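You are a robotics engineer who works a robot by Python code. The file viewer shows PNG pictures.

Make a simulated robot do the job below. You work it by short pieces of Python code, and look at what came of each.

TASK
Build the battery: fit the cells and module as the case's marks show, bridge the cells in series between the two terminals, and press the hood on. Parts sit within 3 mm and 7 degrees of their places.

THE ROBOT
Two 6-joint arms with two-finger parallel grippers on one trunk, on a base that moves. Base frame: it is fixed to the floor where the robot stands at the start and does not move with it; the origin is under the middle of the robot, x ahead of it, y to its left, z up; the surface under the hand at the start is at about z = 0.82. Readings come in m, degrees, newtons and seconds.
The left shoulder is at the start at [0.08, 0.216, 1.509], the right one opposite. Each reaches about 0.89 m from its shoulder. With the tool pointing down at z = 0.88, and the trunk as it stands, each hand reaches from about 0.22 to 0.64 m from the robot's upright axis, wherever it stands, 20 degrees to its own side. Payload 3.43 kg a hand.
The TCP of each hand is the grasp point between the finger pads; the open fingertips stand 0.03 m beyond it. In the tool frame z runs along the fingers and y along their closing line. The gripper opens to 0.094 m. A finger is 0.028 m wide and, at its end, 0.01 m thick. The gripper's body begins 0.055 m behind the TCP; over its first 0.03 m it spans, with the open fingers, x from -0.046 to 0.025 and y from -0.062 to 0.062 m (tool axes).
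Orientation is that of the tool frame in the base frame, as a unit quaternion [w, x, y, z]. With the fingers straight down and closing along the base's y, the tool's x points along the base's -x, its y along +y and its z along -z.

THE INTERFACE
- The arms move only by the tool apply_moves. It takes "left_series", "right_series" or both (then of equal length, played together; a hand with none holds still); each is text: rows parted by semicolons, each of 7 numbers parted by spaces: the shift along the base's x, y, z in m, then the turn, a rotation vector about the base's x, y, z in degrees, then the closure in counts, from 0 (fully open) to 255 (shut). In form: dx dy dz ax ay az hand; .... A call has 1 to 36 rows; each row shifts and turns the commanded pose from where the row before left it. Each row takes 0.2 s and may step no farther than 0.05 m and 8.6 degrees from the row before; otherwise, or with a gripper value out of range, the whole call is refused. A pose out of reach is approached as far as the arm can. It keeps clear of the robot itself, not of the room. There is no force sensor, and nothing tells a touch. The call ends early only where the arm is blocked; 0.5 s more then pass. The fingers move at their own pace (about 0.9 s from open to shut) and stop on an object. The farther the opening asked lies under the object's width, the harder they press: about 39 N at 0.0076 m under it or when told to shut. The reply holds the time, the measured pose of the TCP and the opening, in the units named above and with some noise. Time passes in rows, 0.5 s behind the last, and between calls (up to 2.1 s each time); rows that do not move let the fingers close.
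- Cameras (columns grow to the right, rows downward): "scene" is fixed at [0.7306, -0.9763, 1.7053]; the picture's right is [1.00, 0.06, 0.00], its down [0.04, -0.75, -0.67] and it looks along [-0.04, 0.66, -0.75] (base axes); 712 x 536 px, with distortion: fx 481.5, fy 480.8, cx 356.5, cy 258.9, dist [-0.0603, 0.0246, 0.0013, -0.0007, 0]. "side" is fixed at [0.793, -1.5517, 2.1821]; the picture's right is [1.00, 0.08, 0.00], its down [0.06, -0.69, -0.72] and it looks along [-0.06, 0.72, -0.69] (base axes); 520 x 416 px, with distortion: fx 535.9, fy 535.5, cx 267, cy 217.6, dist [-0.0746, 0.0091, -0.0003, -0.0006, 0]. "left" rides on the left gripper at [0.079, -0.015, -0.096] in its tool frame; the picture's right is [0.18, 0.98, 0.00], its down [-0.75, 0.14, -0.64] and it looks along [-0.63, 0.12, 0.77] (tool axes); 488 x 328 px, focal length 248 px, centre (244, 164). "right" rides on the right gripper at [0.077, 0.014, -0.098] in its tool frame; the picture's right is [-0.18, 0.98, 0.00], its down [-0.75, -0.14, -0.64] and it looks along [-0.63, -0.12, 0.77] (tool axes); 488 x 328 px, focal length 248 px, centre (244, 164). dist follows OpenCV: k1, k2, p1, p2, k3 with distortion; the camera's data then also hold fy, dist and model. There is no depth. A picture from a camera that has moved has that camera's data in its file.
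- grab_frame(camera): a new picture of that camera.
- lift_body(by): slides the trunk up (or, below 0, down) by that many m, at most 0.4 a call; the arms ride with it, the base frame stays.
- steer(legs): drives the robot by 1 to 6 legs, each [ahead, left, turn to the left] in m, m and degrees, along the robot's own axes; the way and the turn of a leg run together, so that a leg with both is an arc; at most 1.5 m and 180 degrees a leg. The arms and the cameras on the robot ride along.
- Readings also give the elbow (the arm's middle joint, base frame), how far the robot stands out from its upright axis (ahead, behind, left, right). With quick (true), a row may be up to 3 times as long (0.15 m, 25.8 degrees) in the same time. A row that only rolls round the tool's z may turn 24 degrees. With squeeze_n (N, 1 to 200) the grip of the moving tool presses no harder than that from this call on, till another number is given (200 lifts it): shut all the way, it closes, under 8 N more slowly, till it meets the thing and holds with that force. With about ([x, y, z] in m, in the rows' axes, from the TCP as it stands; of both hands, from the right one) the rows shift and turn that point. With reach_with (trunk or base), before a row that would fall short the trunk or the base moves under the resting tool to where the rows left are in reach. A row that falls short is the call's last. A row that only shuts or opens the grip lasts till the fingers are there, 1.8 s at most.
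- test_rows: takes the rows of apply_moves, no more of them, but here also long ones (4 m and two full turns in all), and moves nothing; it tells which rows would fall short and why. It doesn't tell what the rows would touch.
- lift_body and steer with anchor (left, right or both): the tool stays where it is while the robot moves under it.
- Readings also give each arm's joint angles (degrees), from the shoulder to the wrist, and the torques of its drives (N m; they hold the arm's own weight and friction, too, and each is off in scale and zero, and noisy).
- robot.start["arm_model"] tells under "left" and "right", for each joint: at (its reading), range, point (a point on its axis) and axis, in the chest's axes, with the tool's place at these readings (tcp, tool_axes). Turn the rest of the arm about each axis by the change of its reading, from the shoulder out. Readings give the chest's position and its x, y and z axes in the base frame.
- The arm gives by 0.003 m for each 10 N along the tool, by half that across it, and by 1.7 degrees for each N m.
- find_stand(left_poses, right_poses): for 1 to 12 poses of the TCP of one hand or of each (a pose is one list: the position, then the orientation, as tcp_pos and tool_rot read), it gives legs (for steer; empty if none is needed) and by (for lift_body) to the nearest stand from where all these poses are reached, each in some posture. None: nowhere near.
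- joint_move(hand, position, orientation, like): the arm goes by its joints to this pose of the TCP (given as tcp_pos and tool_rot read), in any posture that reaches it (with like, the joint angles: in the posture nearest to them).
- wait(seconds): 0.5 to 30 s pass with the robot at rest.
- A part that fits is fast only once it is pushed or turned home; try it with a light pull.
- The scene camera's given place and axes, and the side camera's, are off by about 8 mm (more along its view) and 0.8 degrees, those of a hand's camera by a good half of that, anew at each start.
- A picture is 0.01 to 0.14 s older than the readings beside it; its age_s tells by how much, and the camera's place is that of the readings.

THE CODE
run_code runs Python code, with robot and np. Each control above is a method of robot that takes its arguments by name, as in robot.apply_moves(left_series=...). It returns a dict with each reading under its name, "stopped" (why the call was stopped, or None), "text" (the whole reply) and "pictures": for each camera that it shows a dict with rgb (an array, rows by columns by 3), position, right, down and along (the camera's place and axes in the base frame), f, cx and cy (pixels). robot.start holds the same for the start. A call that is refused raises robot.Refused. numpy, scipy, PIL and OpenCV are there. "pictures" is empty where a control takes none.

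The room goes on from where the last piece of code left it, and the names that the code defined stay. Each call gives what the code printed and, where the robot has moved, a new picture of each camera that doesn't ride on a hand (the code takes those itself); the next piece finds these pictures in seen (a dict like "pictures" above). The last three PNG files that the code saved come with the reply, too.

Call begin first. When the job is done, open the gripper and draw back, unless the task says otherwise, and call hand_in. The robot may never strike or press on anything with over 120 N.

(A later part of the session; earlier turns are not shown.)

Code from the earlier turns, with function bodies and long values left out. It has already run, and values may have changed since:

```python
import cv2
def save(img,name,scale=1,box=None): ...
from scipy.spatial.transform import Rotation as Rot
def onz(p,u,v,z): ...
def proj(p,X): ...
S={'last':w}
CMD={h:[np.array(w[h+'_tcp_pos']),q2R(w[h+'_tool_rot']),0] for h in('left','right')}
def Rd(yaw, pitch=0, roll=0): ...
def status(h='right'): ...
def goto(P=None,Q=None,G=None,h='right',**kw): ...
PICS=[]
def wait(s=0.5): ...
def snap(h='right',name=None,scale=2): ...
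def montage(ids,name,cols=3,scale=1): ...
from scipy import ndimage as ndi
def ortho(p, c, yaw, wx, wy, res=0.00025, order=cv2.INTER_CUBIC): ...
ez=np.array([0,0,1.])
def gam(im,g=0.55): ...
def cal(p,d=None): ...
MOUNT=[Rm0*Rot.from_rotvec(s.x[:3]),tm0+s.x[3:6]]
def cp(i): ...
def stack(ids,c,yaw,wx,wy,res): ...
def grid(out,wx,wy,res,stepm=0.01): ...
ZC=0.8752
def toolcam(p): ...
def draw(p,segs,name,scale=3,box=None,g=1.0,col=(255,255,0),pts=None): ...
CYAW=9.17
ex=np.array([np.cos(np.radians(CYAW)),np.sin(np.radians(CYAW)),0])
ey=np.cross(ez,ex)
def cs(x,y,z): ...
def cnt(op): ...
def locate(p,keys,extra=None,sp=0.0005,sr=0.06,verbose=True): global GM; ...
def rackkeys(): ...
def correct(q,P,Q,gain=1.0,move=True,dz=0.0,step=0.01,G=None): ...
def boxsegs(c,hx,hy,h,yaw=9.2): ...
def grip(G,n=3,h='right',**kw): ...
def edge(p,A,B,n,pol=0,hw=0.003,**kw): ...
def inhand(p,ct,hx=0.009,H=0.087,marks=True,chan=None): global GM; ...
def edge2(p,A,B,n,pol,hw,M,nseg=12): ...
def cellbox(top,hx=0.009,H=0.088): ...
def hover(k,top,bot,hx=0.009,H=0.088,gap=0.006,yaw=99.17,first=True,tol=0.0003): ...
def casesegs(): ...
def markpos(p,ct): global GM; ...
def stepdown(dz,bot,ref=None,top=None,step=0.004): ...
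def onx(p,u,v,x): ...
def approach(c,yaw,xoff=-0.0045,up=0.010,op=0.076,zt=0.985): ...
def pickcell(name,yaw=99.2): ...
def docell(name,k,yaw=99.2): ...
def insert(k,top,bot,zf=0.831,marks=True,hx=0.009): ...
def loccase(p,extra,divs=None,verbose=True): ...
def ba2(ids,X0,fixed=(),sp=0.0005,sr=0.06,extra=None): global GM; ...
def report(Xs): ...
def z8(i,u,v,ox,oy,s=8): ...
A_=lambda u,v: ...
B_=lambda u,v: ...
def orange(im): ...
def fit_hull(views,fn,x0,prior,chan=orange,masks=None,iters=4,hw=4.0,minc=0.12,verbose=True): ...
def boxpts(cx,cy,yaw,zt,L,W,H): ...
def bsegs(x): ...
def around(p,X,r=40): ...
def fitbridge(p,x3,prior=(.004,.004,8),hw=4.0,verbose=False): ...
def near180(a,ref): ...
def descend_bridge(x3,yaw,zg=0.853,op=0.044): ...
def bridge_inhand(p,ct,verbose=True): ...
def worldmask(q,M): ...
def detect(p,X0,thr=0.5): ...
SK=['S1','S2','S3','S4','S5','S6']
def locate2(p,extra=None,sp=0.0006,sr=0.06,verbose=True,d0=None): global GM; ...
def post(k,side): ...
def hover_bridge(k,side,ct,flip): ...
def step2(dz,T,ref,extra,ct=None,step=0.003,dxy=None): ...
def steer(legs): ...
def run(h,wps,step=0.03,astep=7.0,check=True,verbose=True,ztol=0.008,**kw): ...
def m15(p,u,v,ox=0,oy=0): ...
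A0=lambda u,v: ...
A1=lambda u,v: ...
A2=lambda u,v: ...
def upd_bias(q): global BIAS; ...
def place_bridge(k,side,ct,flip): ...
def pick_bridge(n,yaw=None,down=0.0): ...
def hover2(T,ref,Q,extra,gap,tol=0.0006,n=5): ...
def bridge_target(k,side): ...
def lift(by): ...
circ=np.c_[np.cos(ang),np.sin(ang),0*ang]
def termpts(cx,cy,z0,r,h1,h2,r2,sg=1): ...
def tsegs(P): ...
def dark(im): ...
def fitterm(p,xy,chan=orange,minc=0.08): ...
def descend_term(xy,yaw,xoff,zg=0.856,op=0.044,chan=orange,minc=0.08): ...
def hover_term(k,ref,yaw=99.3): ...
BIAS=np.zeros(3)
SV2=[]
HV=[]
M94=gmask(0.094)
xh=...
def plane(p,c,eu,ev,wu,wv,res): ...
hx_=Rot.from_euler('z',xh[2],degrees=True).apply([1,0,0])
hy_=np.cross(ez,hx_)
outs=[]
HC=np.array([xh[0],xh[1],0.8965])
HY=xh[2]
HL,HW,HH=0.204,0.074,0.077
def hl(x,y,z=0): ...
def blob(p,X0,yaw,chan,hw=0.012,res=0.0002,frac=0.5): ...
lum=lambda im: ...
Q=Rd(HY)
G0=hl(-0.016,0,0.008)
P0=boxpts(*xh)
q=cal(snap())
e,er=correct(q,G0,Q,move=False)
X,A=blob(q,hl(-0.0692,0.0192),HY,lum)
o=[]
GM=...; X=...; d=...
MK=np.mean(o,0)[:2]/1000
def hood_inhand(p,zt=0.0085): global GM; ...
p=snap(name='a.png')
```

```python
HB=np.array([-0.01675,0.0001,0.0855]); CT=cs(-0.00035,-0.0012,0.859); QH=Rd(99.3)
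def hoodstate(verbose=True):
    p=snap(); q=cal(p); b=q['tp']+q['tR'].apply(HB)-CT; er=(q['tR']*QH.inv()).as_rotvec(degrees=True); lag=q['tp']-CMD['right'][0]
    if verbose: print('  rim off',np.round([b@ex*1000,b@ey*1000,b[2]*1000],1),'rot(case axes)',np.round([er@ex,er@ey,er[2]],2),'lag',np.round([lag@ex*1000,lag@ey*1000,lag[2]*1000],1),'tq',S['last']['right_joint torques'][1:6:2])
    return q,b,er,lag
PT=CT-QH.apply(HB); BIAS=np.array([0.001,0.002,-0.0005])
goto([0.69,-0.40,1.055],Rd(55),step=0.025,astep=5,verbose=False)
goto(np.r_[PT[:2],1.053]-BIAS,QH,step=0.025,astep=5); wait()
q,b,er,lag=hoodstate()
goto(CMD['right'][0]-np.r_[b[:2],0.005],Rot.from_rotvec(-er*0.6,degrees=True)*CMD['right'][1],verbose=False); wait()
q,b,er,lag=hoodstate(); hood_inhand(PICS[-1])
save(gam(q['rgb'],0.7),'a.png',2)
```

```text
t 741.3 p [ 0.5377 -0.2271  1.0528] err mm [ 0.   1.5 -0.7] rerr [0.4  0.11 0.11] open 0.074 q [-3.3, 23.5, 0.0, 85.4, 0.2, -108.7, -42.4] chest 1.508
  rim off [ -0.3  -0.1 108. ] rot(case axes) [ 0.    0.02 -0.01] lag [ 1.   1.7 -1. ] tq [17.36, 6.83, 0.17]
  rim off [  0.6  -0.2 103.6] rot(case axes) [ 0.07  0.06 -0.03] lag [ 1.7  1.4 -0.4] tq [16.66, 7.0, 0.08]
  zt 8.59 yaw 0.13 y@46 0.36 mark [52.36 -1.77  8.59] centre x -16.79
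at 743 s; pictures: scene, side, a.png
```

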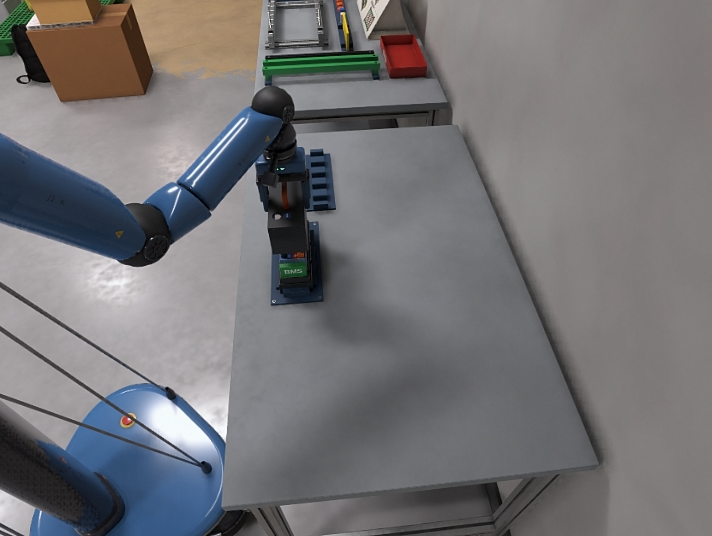

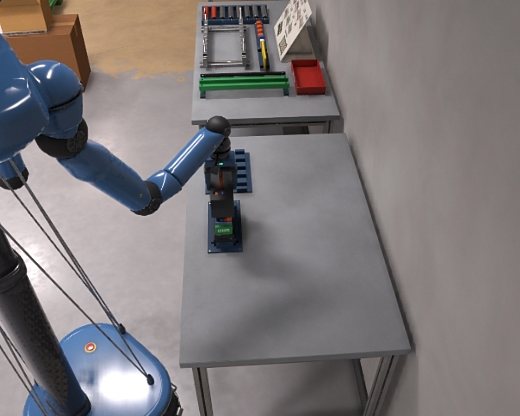

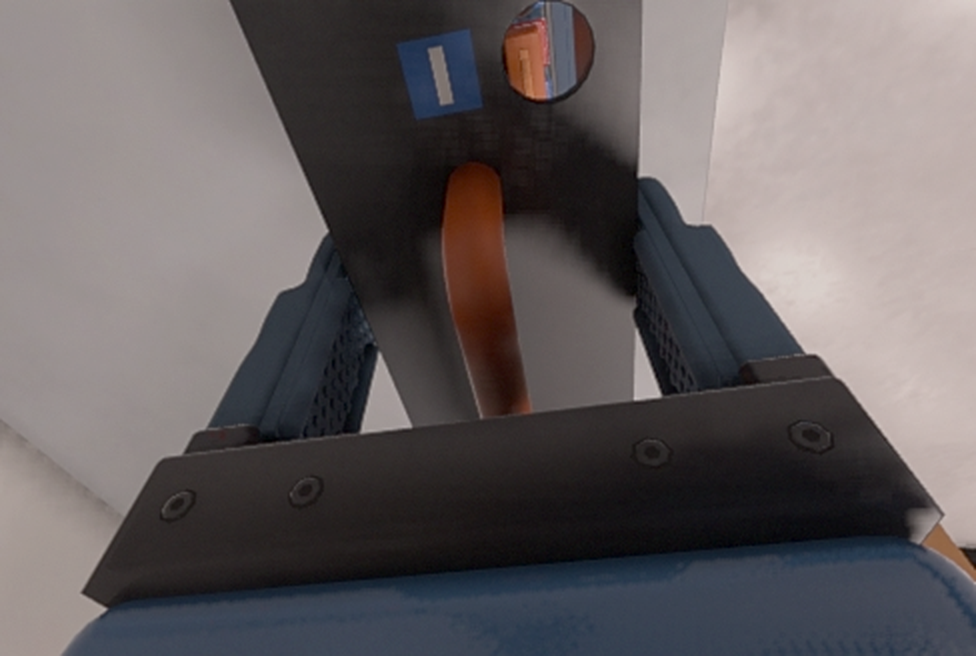

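```python
ims=[]
tipB=post(1,-1)+0.0004*ex+0.0003*ey; tipB[2]=0.951
def holeview(q): return draw(q,[tipB+0.003*np.r_[circ,circ[:1]]],None,6,(240,0,310,65),g=0.55)
for dz in(0.02,0.015,0.015,0.015,0.01,0.008):
    goto(CMD['right'][0]-dz*ez-np.r_[b[:2],0]*0.35,verbose=False,step=0.006); wait()
    q,b,er,lag=hoodstate(); ims.append(holeview(q))
    if lag[2]>0.003 or np.abs(b[:2]).max()>0.003: break
montage(ims,'a.png',3)
```

```text
rim off [-0.2 -0.4 84.1] rot(case axes) [-0.01  0.06 -0.07] lag [1.1 1.3 0.1] tq [16.33, 7.33, 0.11]
  rim off [-0.1 -0.1 68.7] rot(case axes) [ 0.03 -0.01 -0.02] lag [ 1.   1.4 -0.3] tq [17.09, 7.61, 0.07]
  rim off [-0.3  0.7 54.5] rot(case axes) [ 0.01  0.01 -0.04] lag [0.8 2.2 0.5] tq [17.13, 7.19, 0.15]
  rim off [-0.1 -0.4 39.5] rot(case axes) [ 0.08  0.04 -0.02] lag [1.  1.3 0.5] tq [15.88, 7.14, 0.1]
  rim off [ 0.9  0.1 29.6] rot(case axes) [ 0.07  0.08 -0.01] lag [2.  1.6 0.6] tq [16.39, 7.47, 0.08]
  rim off [-1.1  0.4 21.7] rot(case axes) [0.05 0.03 0.02] lag [0.3 1.9 0.7] tq [16.13, 7.49, 0.16]
at 752 s; pictures: scene, side, a.png
```

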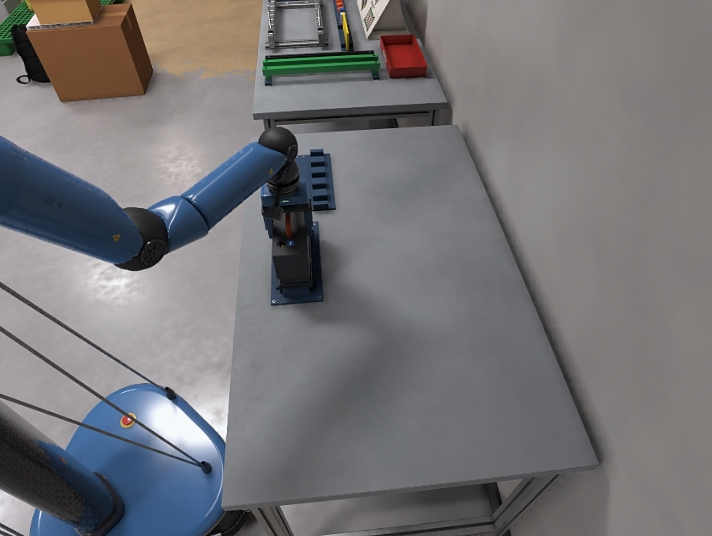

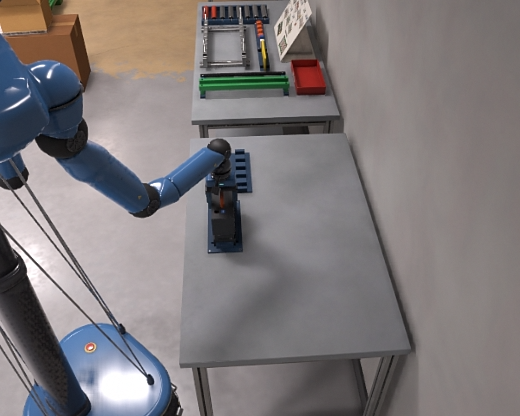

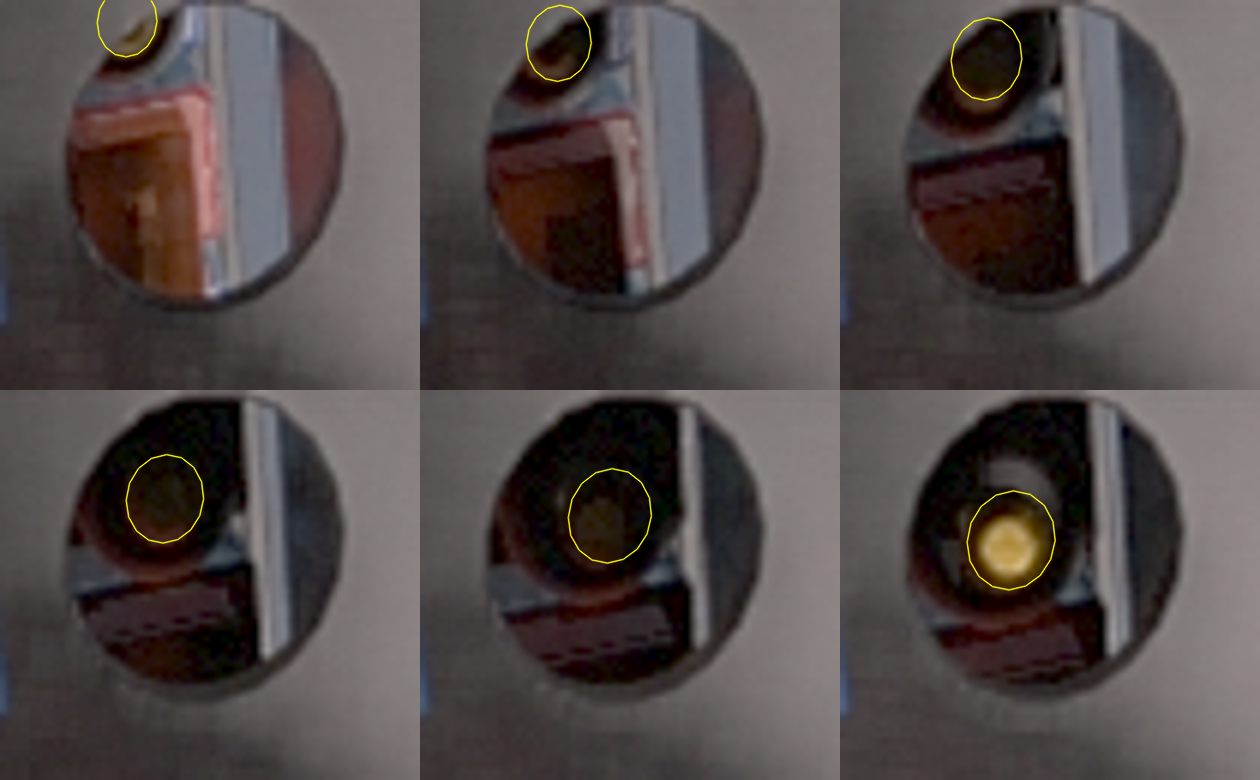

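```python
def tipoff(q):
    im,X,uv=ortho(q,tipB,CYAW,0.009,0.009,0.0001); g=im[...,:2].astype(float).mean(2)-im[...,2]*0.5
    m=g>0.5*np.percentile(g,98); d=X[m].mean(0)-tipB; return d,m.sum()*0.01
ims=[]
for it in range(4):
    d,A=tipoff(q); bb=b-d; print('  by tip',np.round([bb@ex*1000,bb@ey*1000],2),round(A,1))
    if np.abs([bb@ex,bb@ey]).max()<0.0005 or it==3: break
    goto(CMD['right'][0]-np.r_[bb[:2],0]*0.65-0.0007*ez,verbose=False); wait(); q,b,er,lag=hoodstate()
ims.append(holeview(q))
for dz in(0.003,0.003,0.003,0.003):
    goto(CMD['right'][0]-dz*ez,verbose=False,step=0.003,check=False); wait()
    q,b,er,lag=hoodstate(); ims.append(holeview(q)); d,A=tipoff(q); bb=b-d; print('  by tip',np.round([bb@ex*1000,bb@ey*1000],2),round(A,1))
    if lag[2]>0.003: break
montage(ims,'a.png',3)
```

```text
by tip [-1.28 -0.09] 10.0
  rim off [ 0.3  0.7 20.9] rot(case axes) [ 0.04  0.02 -0.03] lag [0.8 2.2 0.6] tq [16.43, 7.41, 0.12]
  by tip [ 0.13 -0.12] 9.6
  rim off [ 0.3  0.1 17.7] rot(case axes) [ 0.02  0.04 -0.01] lag [0.8 1.6 0.3] tq [16.12, 7.14, 0.17]
  by tip [0.46 0.52] 12.2
  rim off [ 0.4  0.2 14.6] rot(case axes) [0.02 0.04 0.02] lag [0.9 1.8 0.3] tq [16.24, 7.22, 0.17]
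  by tip [0.67 0.79] 12.0
  rim off [-0.4  0.6 12. ] rot(case axes) [0.02 0.04 0.03] lag [0.2 2.2 0.7] tq [16.6, 7.31, 0.15]
  by tip [-0.17  0.02] 12.9
  rim off [0.8 0.1 8.7] rot(case axes) [ 0.01  0.03 -0.04] lag [1.2 1.6 0.4] tq [16.21, 6.76, 0.11]
  by tip [0.11 0.29] 14.6
at 757 s; pictures: scene, side, a.png
```

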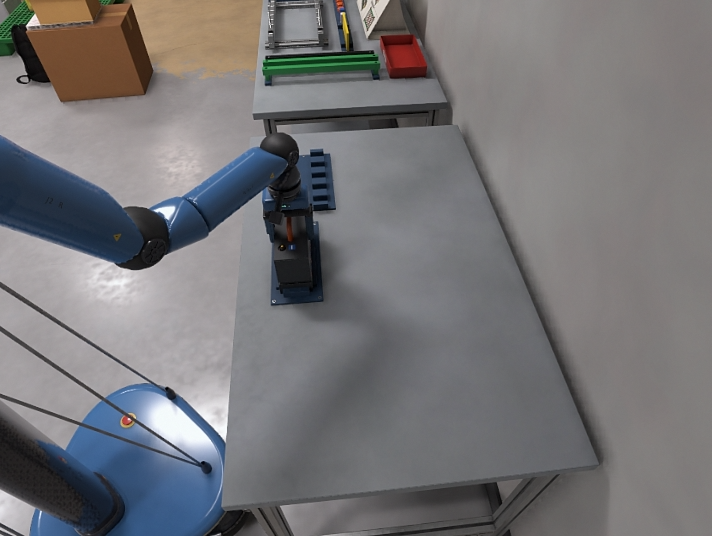

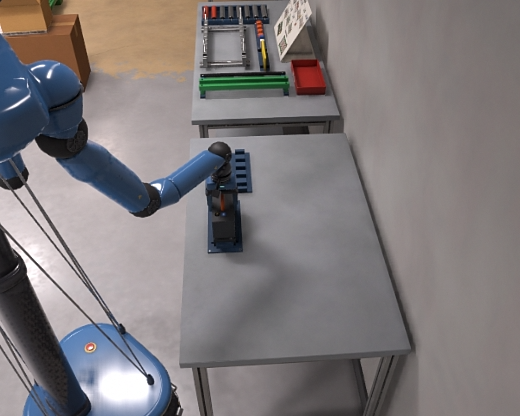

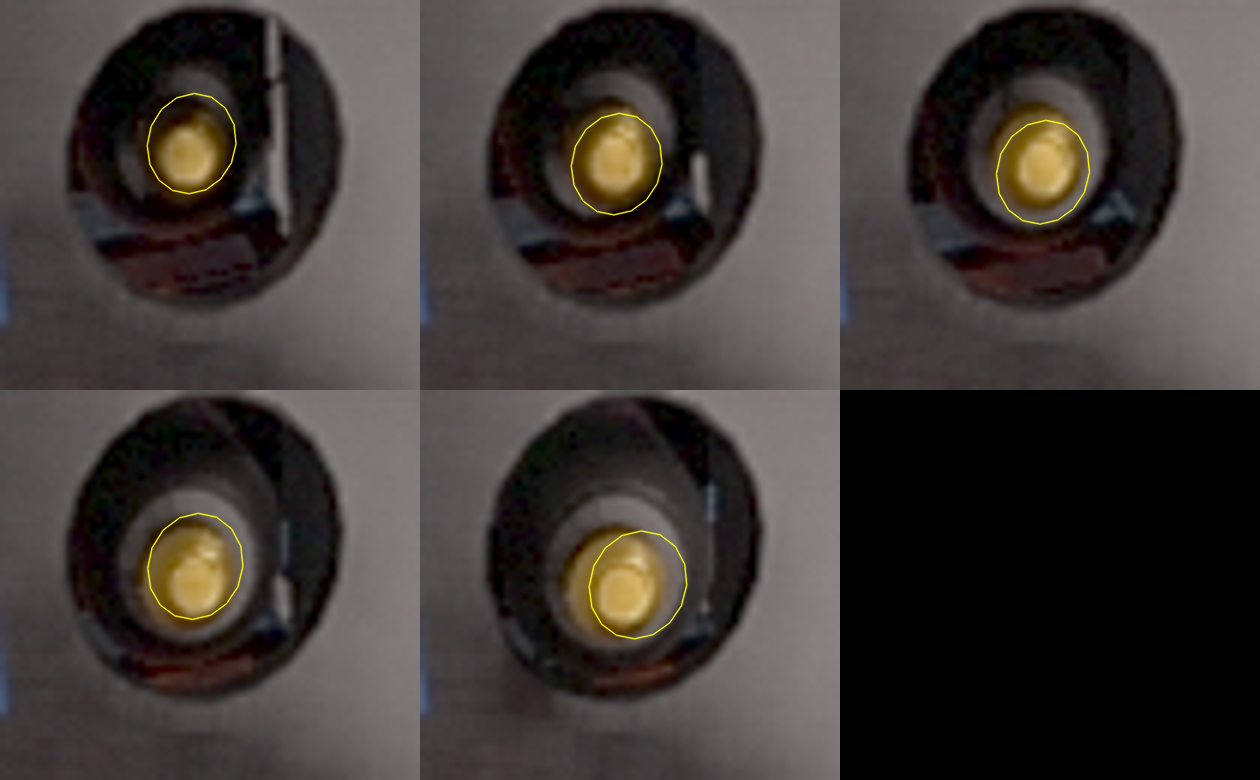

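```python
for k in range(11):
    goto(CMD['right'][0]-0.002*ez,verbose=False,step=0.003,check=False)
    q,b,er,lag=hoodstate()
    if lag[2]>0.011: break
hood_inhand(PICS[-1]); save(holeview(q),'a.png')
```

```text
rim off [ 0.6 -0.5  6.3] rot(case axes) [ 0.03 -0.03 -0.01] lag [ 1.   1.1 -0. ] tq [16.83, 7.21, 0.13]
  rim off [ 0.6 -0.   5. ] rot(case axes) [ 0.17  0.04 -0.03] lag [1.1 1.3 0.7] tq [16.18, 6.67, 0.03]
  rim off [ 1.2 -0.2  3. ] rot(case axes) [ 0.04  0.03 -0.07] lag [1.7 1.3 0.7] tq [16.69, 6.83, 0.06]
  rim off [0.2 0.5 1.4] rot(case axes) [-0.07  0.12 -0.03] lag [0.8 2.2 1.1] tq [16.34, 5.75, -0.38]
  rim off [0.2 0.5 1.4] rot(case axes) [-0.07  0.12 -0.03] lag [0.8 2.2 3.1] tq [12.43, 5.92, 0.19]
  rim off [0.2 0.5 1.4] rot(case axes) [-0.06  0.12 -0.03] lag [0.8 2.2 5.1] tq [12.25, 3.84, -0.11]
  rim off [0.2 0.5 1.4] rot(case axes) [-0.06  0.12 -0.03] lag [0.8 2.2 7.1] tq [11.19, 2.84, 0.09]
  rim off [0.2 0.5 1.4] rot(case axes) [-0.06  0.12 -0.03] lag [0.8 2.2 9.1] tq [9.63, 2.18, 0.54]
  rim off [0.2 0.5 1.4] rot(case axes) [-0.06  0.12 -0.03] lag [ 0.8  2.2 11.1] tq [8.28, 0.97, 0.86]
  zt 8.48 yaw 0.16 y@46 0.36 mark [52.29 -1.76  8.48] centre x -16.86
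at 761 s; pictures: scene, side, a.png
```

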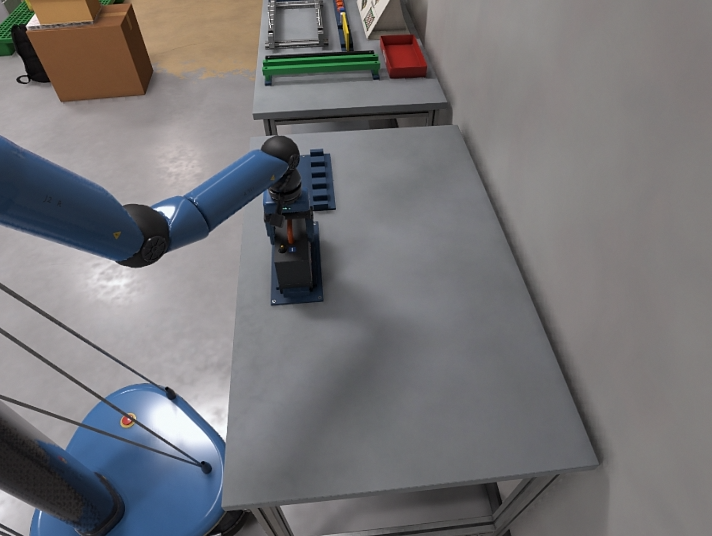

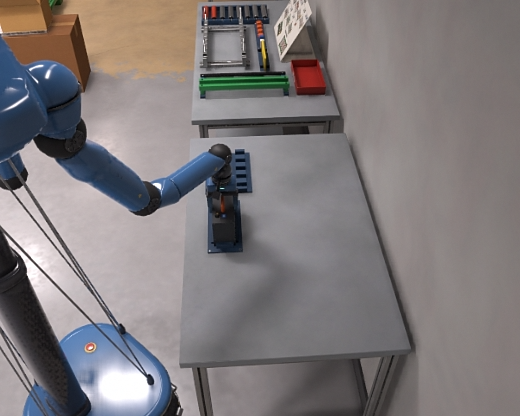

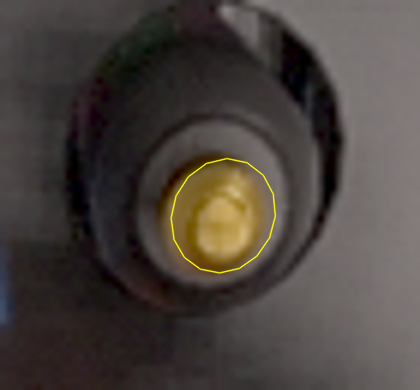

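```python
for k in range(5):
    goto(CMD['right'][0]-0.002*ez,verbose=False,step=0.003,check=False)
    q,b,er,lag=hoodstate(); d,A=tipoff(q); print('   tip px',proj(q,tipB+d)[0].round(2))
    if lag[2]>0.021: break
hood_inhand(PICS[-1]); save(holeview(q),'a.png')
```

```text
rim off [0.2 0.5 1.4] rot(case axes) [-0.06  0.12 -0.03] lag [ 0.8  2.2 13.1] tq [6.55, -0.2, 1.21]
   tip px [277.39  35.8 ]
  rim off [0.2 0.5 1.4] rot(case axes) [-0.06  0.12 -0.03] lag [ 0.8  2.2 15.1] tq [4.81, -1.46, 1.26]
   tip px [277.41  35.79]
  rim off [0.2 0.5 1.4] rot(case axes) [-0.06  0.12 -0.03] lag [ 0.8  2.2 17.1] tq [2.88, -2.53, 1.44]
   tip px [277.43  35.73]
  rim off [0.3 0.6 1.4] rot(case axes) [-0.    0.06 -0.03] lag [ 0.8  2.2 19.1] tq [1.74, -3.88, 1.63]
   tip px [277.13  35.77]
  rim off [0.3 0.5 1.2] rot(case axes) [ 0.11 -0.02  0.  ] lag [ 0.8  2.  20.8] tq [0.32, -4.73, 1.74]
   tip px [276.88  35.94]
  zt 8.28 yaw 0.11 y@46 0.33 mark [52.28 -1.82  8.28] centre x -16.87
at 763 s; pictures: scene, side, a.png
```

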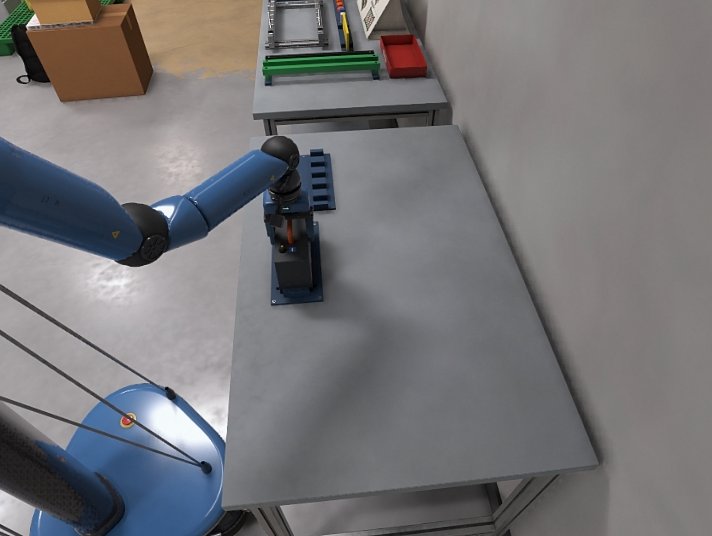

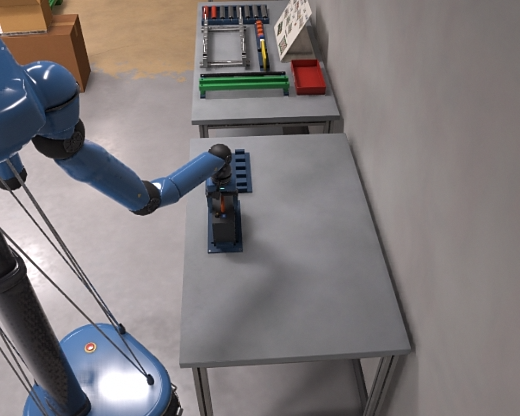

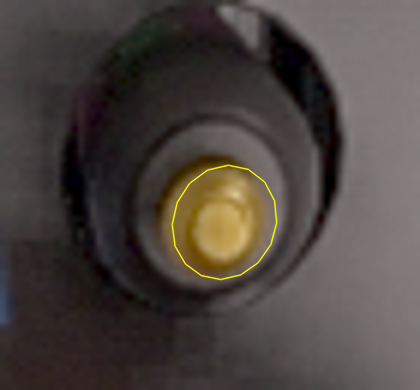

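```python
goto(CMD['right'][0]+0.018*ez,verbose=False,step=0.004,check=False); q,b,er,lag=hoodstate()
for k in range(4):
    goto(CMD['right'][0]+0.002*ez,verbose=False,step=0.003,check=False)
    q,b,er,lag=hoodstate(); d,A=tipoff(q); print('   tip px',proj(q,tipB+d)[0].round(2))
save(holeview(q),'a.png')
```

```text
rim off [0.4 0.6 1.1] rot(case axes) [ 0.14 -0.04  0.  ] lag [0.8 2.  2.8] tq [14.13, 5.81, -0.07]
  rim off [0.4 0.6 1.1] rot(case axes) [ 0.14 -0.03  0.  ] lag [0.8 2.  0.8] tq [15.1, 6.67, -0.54]
   tip px [277.18  36.02]
  rim off [0.4 0.6 1.2] rot(case axes) [ 0.14 -0.03  0.  ] lag [ 0.8  2.  -1.2] tq [16.6, 7.94, -0.75]
   tip px [277.04  36.07]
  rim off [0.4 0.6 1.2] rot(case axes) [ 0.14 -0.03  0.  ] lag [ 0.8  2.  -3.2] tq [16.95, 8.21, -0.86]
   tip px [276.91  36.04]
  rim off [0.4 0.6 1.2] rot(case axes) [ 0.14 -0.03  0.  ] lag [ 0.8  2.  -5.2] tq [18.88, 9.68, -0.99]
   tip px [276.99  36.09]
at 767 s; pictures: scene, side, a.png
```

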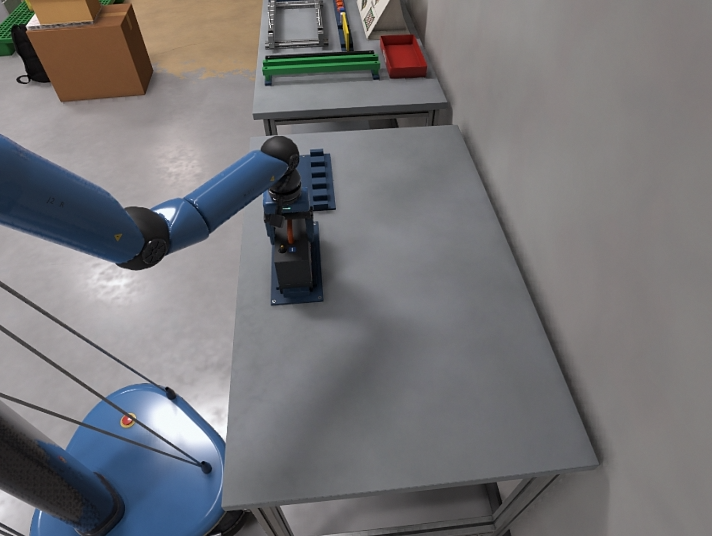

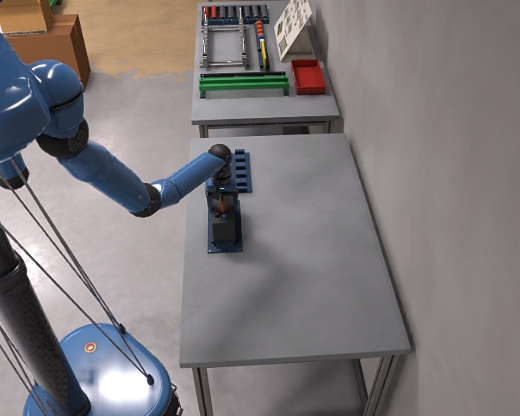

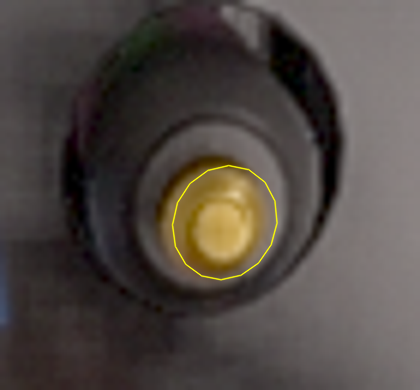

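```python
goto(CMD['right'][0]-0.0055*ez,verbose=False,step=0.003,check=False); hoodstate()
grip(0,4)
goto(CMD['right'][0]+0.09*ez,step=0.015)
FV=[]
views=[(cs(0,-0.07,1.04),Rd(99,10)),(cs(-0.04,0,1.04),Rd(9,5)),(cs(-0.12,0.0,1.04),Rd(9,0)),(cs(-0.115,0.0,0.94),Rd(9,-25)),(cs(-0.115,0.05,0.94),Rd(9,-25)),(cs(-0.115,-0.05,0.94),Rd(9,-25)),(cs(-0.12,-0.05,1.04),Rd(9,0)),(cs(0.0,-0.2,1.04),Rd(99,0)),(cs(0.0,-0.19,0.94),Rd(99,-25)),(cs(0.0,-0.2,1.04),Rd(99,0)),(cs(0.10,-0.02,1.04),Rd(150,0)),(cs(0.12,-0.02,0.97),Rd(170,-10)),(cs(0.12,-0.02,1.04),Rd(120,0))]
for P,Q in views:
    try:
        goto(P,Q,0,verbose=False); wait(); p=snap(); FV.append(p['id'])
    except RuntimeError as e: print('skip',P,str(e)[:200]); break
montage([gam(PICS[i]['rgb'][:220],0.65) for i in FV],'a.png',3,1.2); print(FV)
```

```text
rim off [0.4 0.6 1.1] rot(case axes) [ 0.14 -0.04  0.  ] lag [0.8 2.  0.3] tq [14.75, 5.88, -0.45]
  grip 0 open 0.094 None
t 770.3 p [ 0.5383 -0.2287  1.0349] err mm [-0.2 -0.4 -0.4] rerr [0.32 0.04 0.02] open 0.094 q [-3.3, 22.7, 0.0, 83.3, 0.2, -105.8, -42.3] chest 1.5087
skip [ 0.6577 -0.2095  0.97  ] TEST right hand would fall short: row 5 (row 5: the arm is stretched; short by 0.005 m and 1.0 degrees; the last pose is in reach with the trunk moved by -0.15 m; with reach_with the robot looks for a
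[379, 380, 381, 382, 383, 384, 385, 386, 387, 388, 389]
at 794 s; pictures: scene, side, a.png
```

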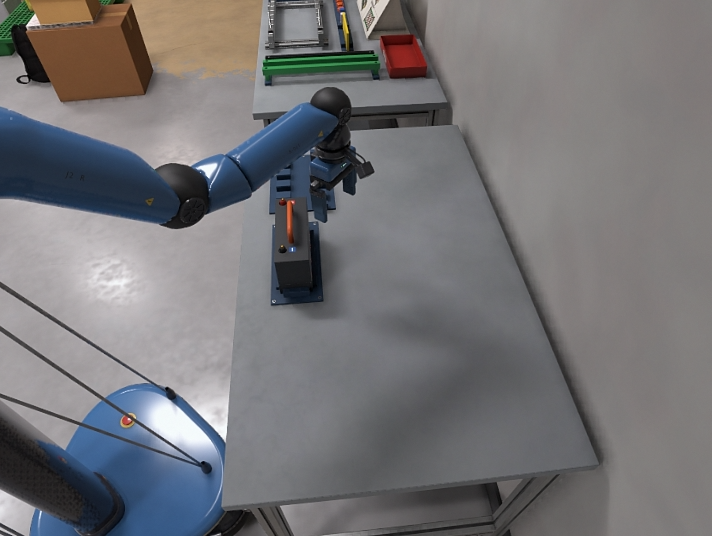

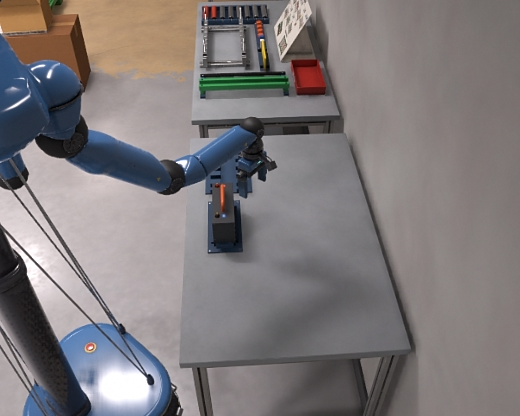

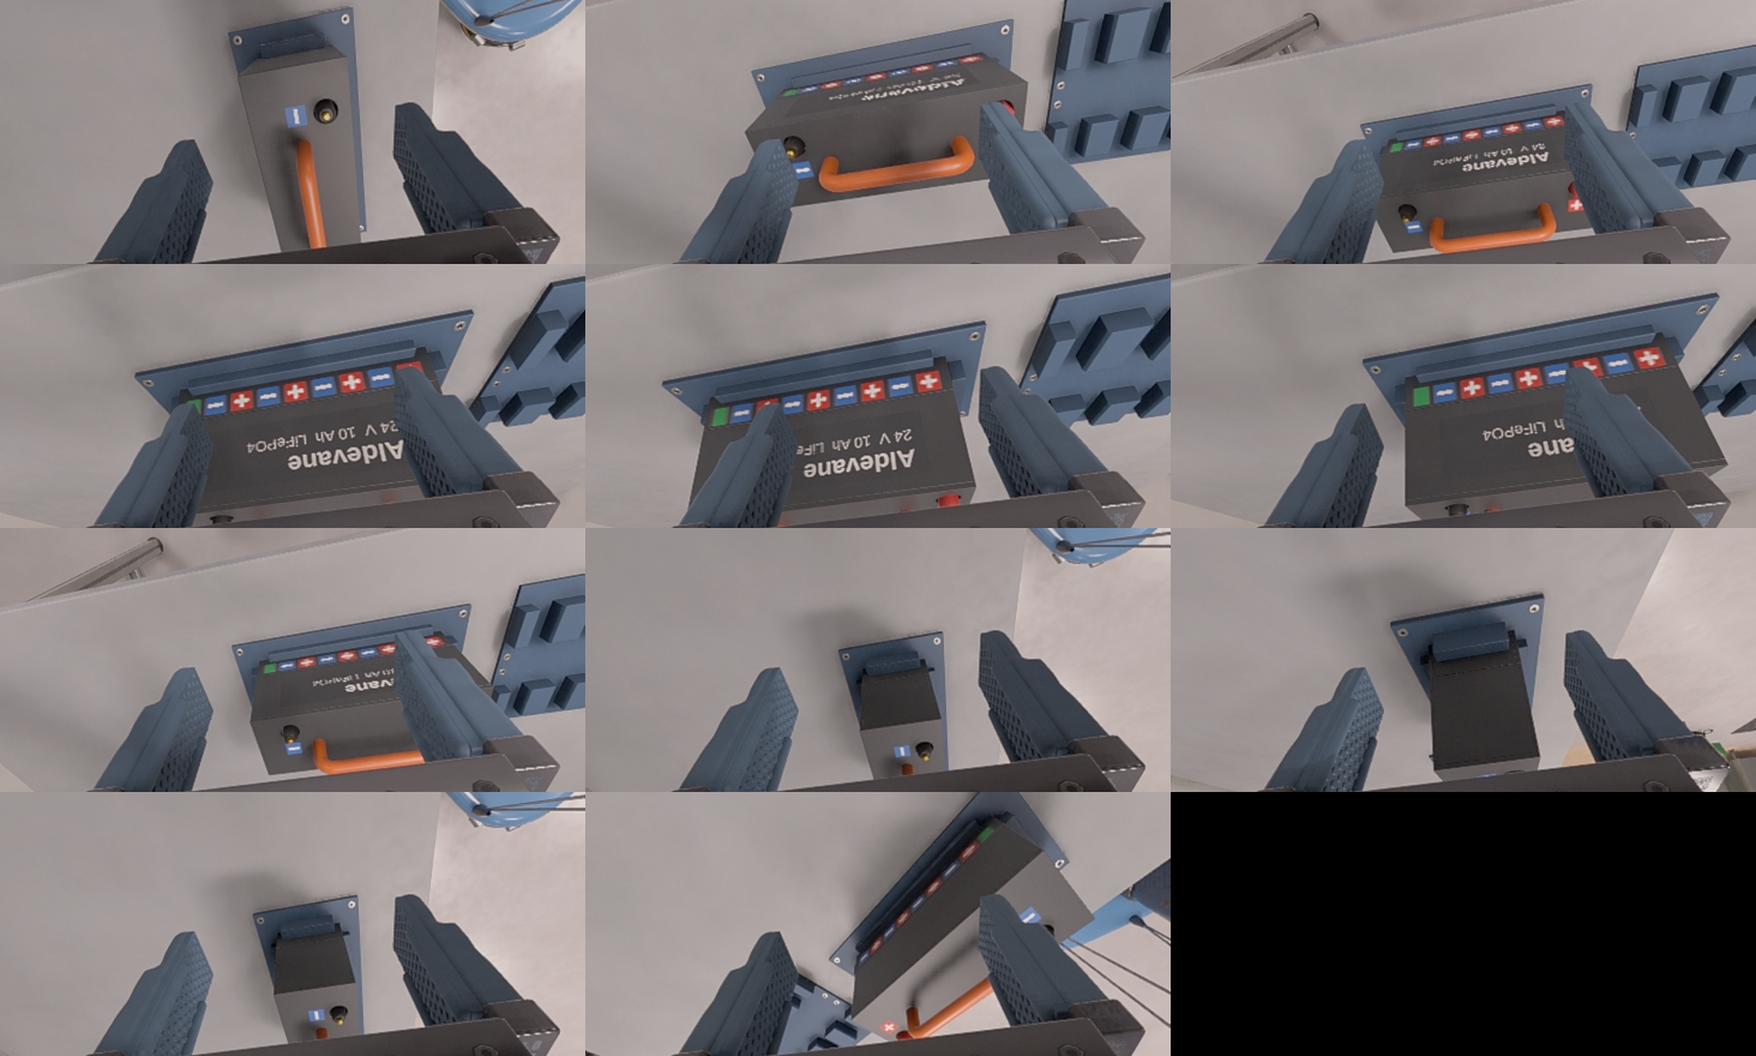

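```python
for i in FV: q=locate(PICS[i],SK,verbose=False)
outs=[grid(gam(plane(cp(i),cs(-0.0373,0,0.885),ey,-ez,0.23,0.13,0.00018),0.5),0.13,0.23,0.00018) for i in(FV[4],FV[5])]
montage(outs,'a.png',1)
save(grid(gam(plane(cp(FV[8]),cs(0,-0.1032,0.885),-ex,-ez,0.1,0.13,0.00018),0.45),0.13,0.1,0.00018),'b.png')
for i in FV[3:6]:
    print([ (None if t is None else round(937+t*1000,2)) for t,_ in [edge(cp(i),cs(-0.0373,y-0.01,0.937),cs(-0.0373,y+0.01,0.937),ez,0,hw=0.004,mask=M94) for y in(-0.085,-0.04,0,0.04,0.085)]])
m2,_,_=stack([FV[j] for j in(0,1,2,6,7,9,10)],cs(0,0,0.9368),CYAW,0.09,0.23,0.00018); save(grid(gam(m2,0.7),0.09,0.23,0.00018),'c.png')
```

```text
no landmarks
[None, np.float64(936.64), np.float64(936.57), np.float64(936.45), None]
[None, None, np.float64(936.63), np.float64(936.51), np.float64(936.43)]
[np.float64(936.86), np.float64(936.75), np.float64(936.76), None, None]
at 794 s; pictures: a.png, b.png, c.png
```

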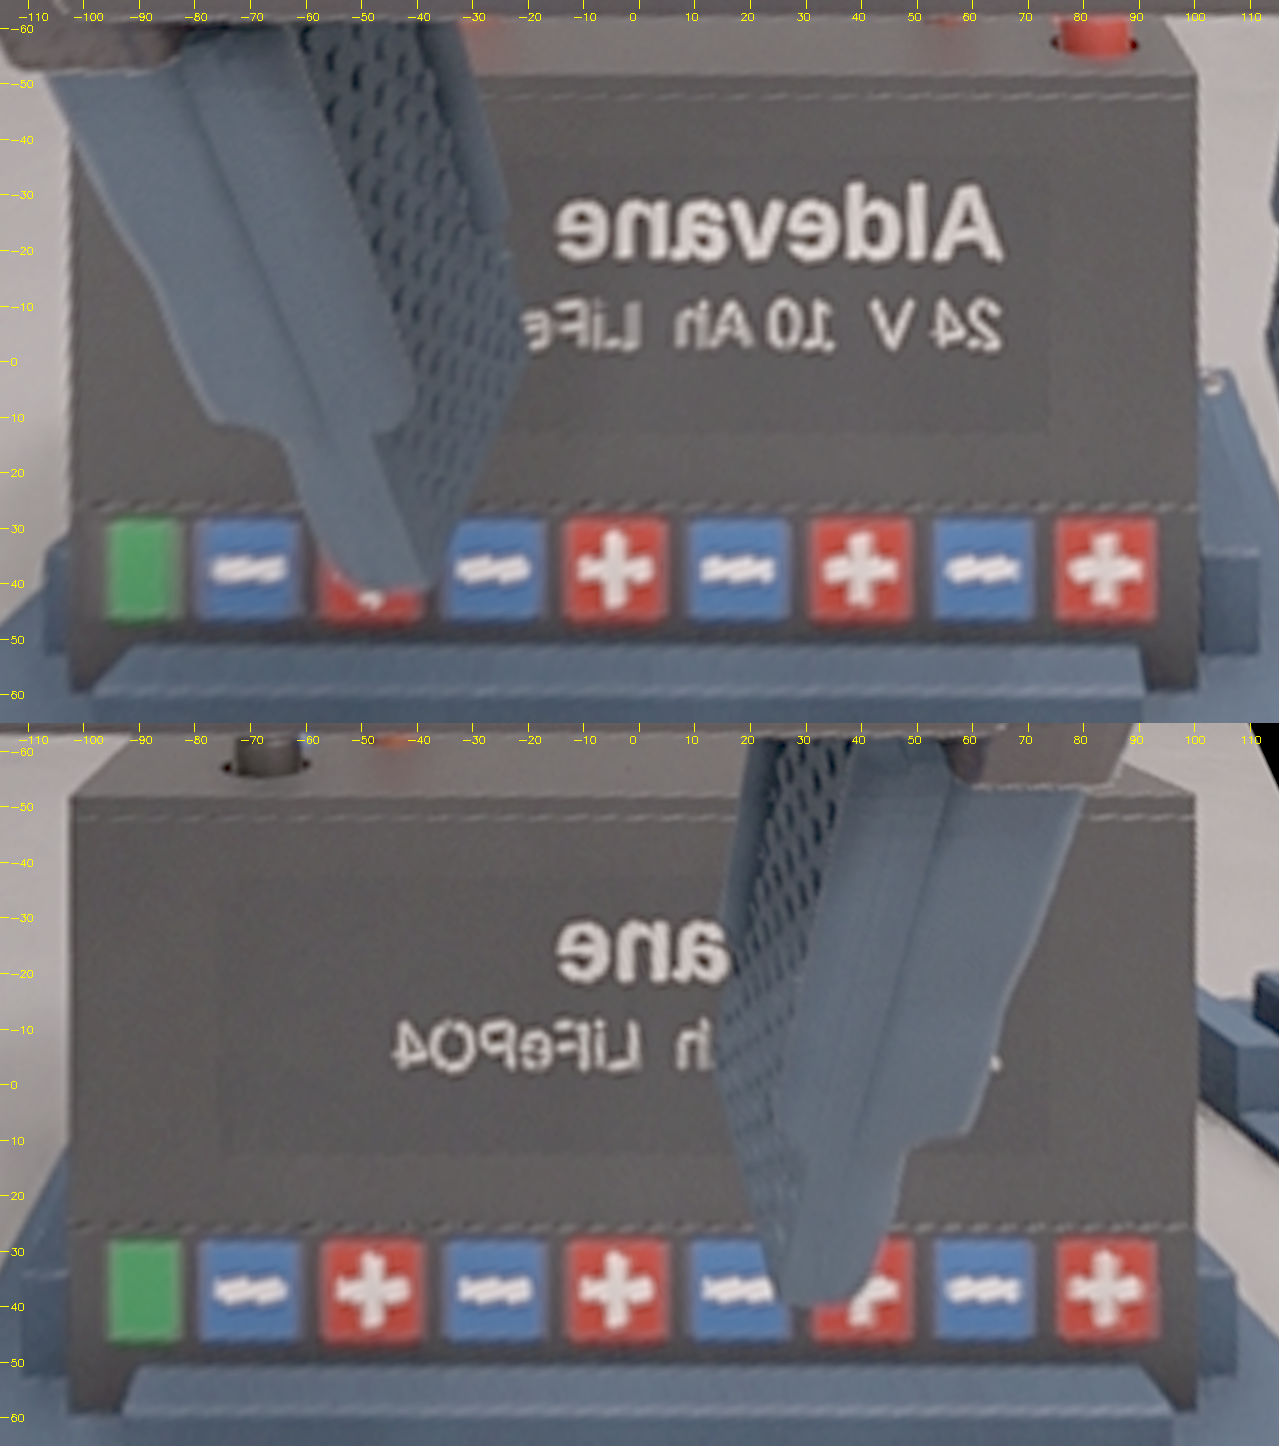

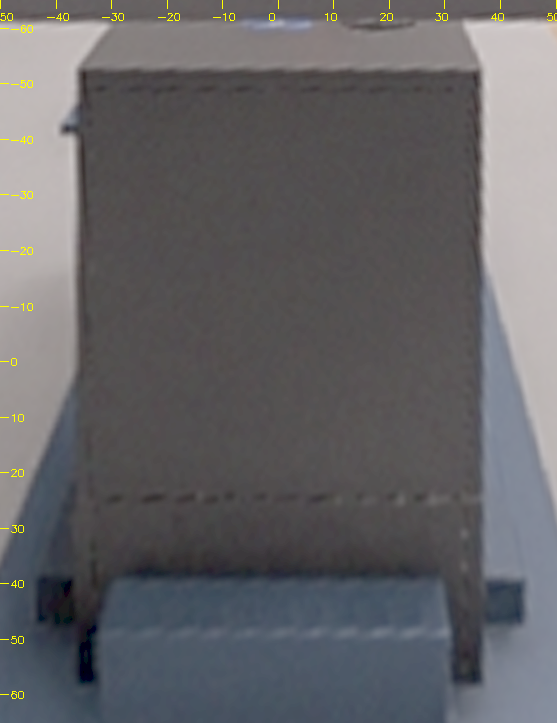

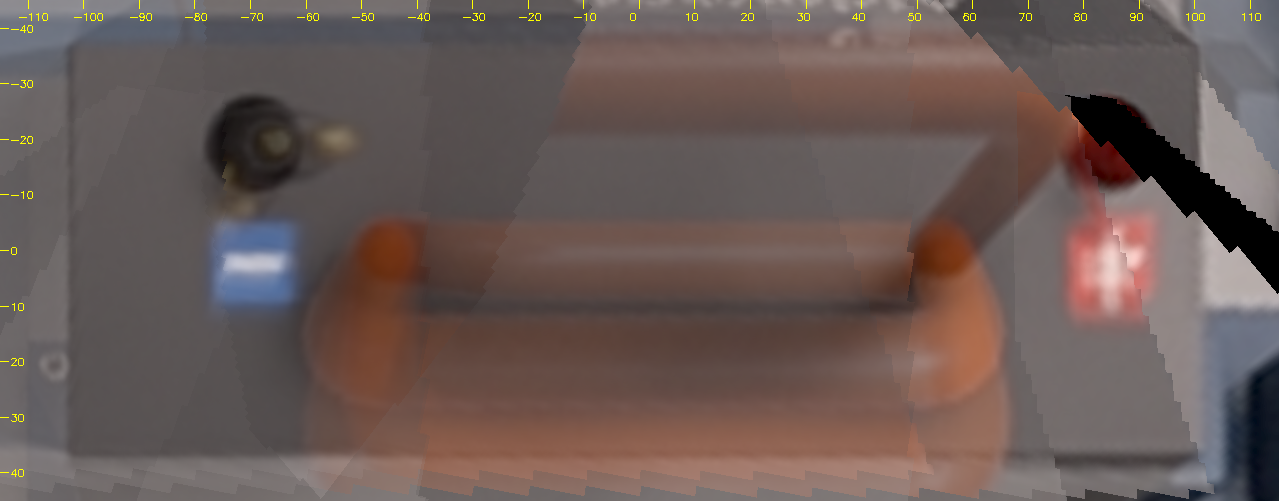

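```python
goto(cs(0.08,-0.25,1.04),Rd(70),0,verbose=False)
goto(cs(0.05,-0.45,1.035),Rd(10),0)
wait(2.0); print(S['last']['right_opening'],S['last']['left_opening'])
g=robot.grab_frame(camera='scene'); save(g['pictures']['scene']['rgb'],'a.png',5,(240,130,400,320))
```

```text
t 799.7 p [ 0.6572 -0.6438  1.0353] err mm [0.1 1.3 0.3] rerr [ 0.48 -0.19 -0.02] open 0.094 q [54.5, 6.7, 0.0, 105.9, 0.5, -112.4, -10.6] chest 1.5077
0.094 0.094
at 802 s; pictures: scene, side, a.png
```

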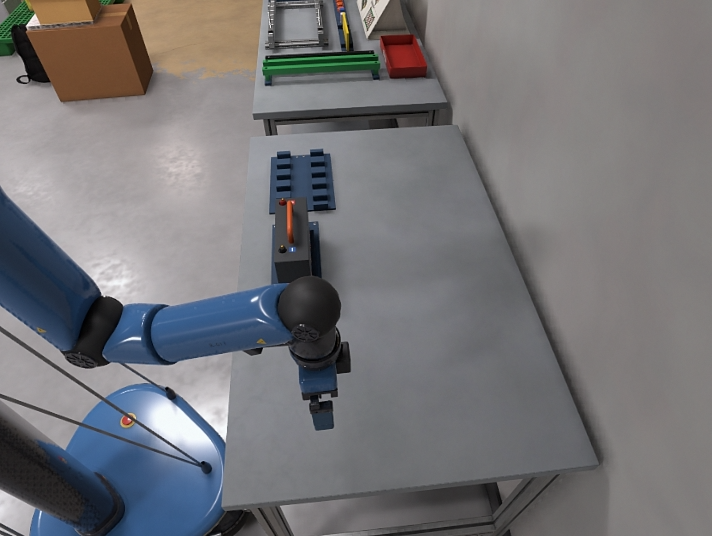

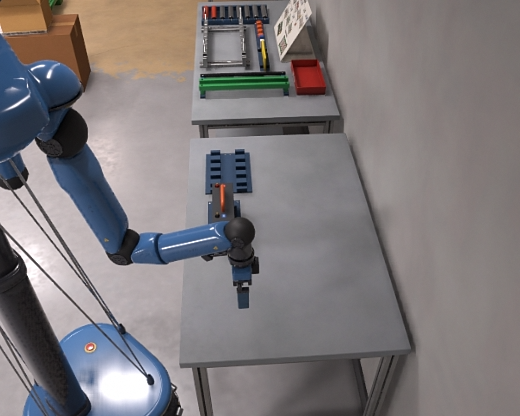

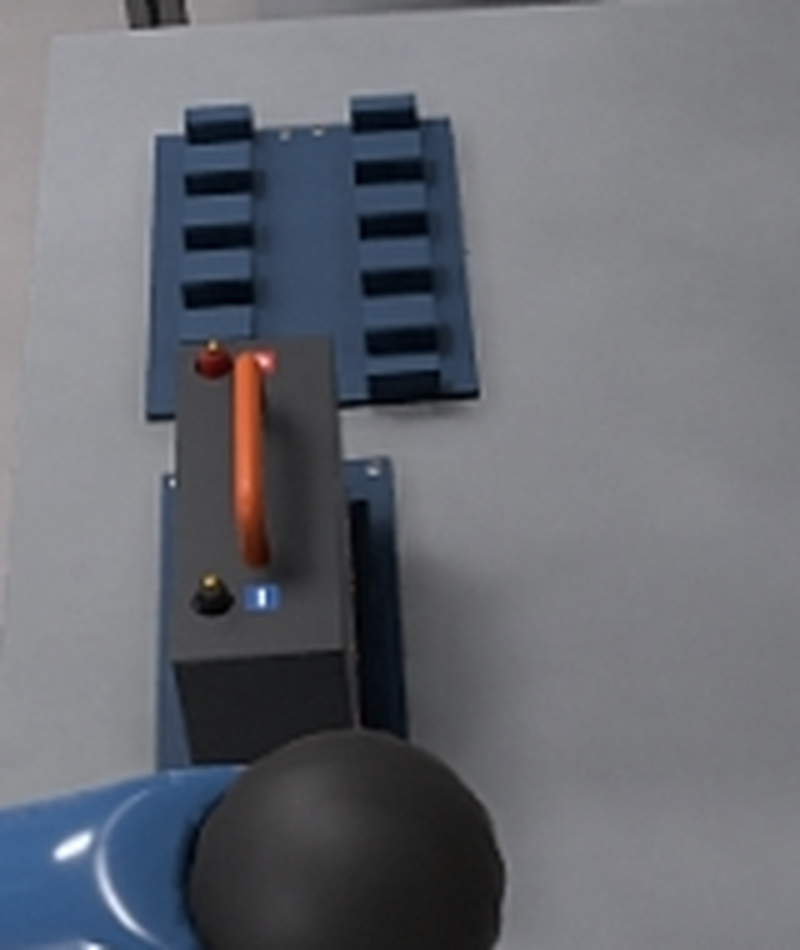

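Request:
hand_in()

```text
Handed in.
```

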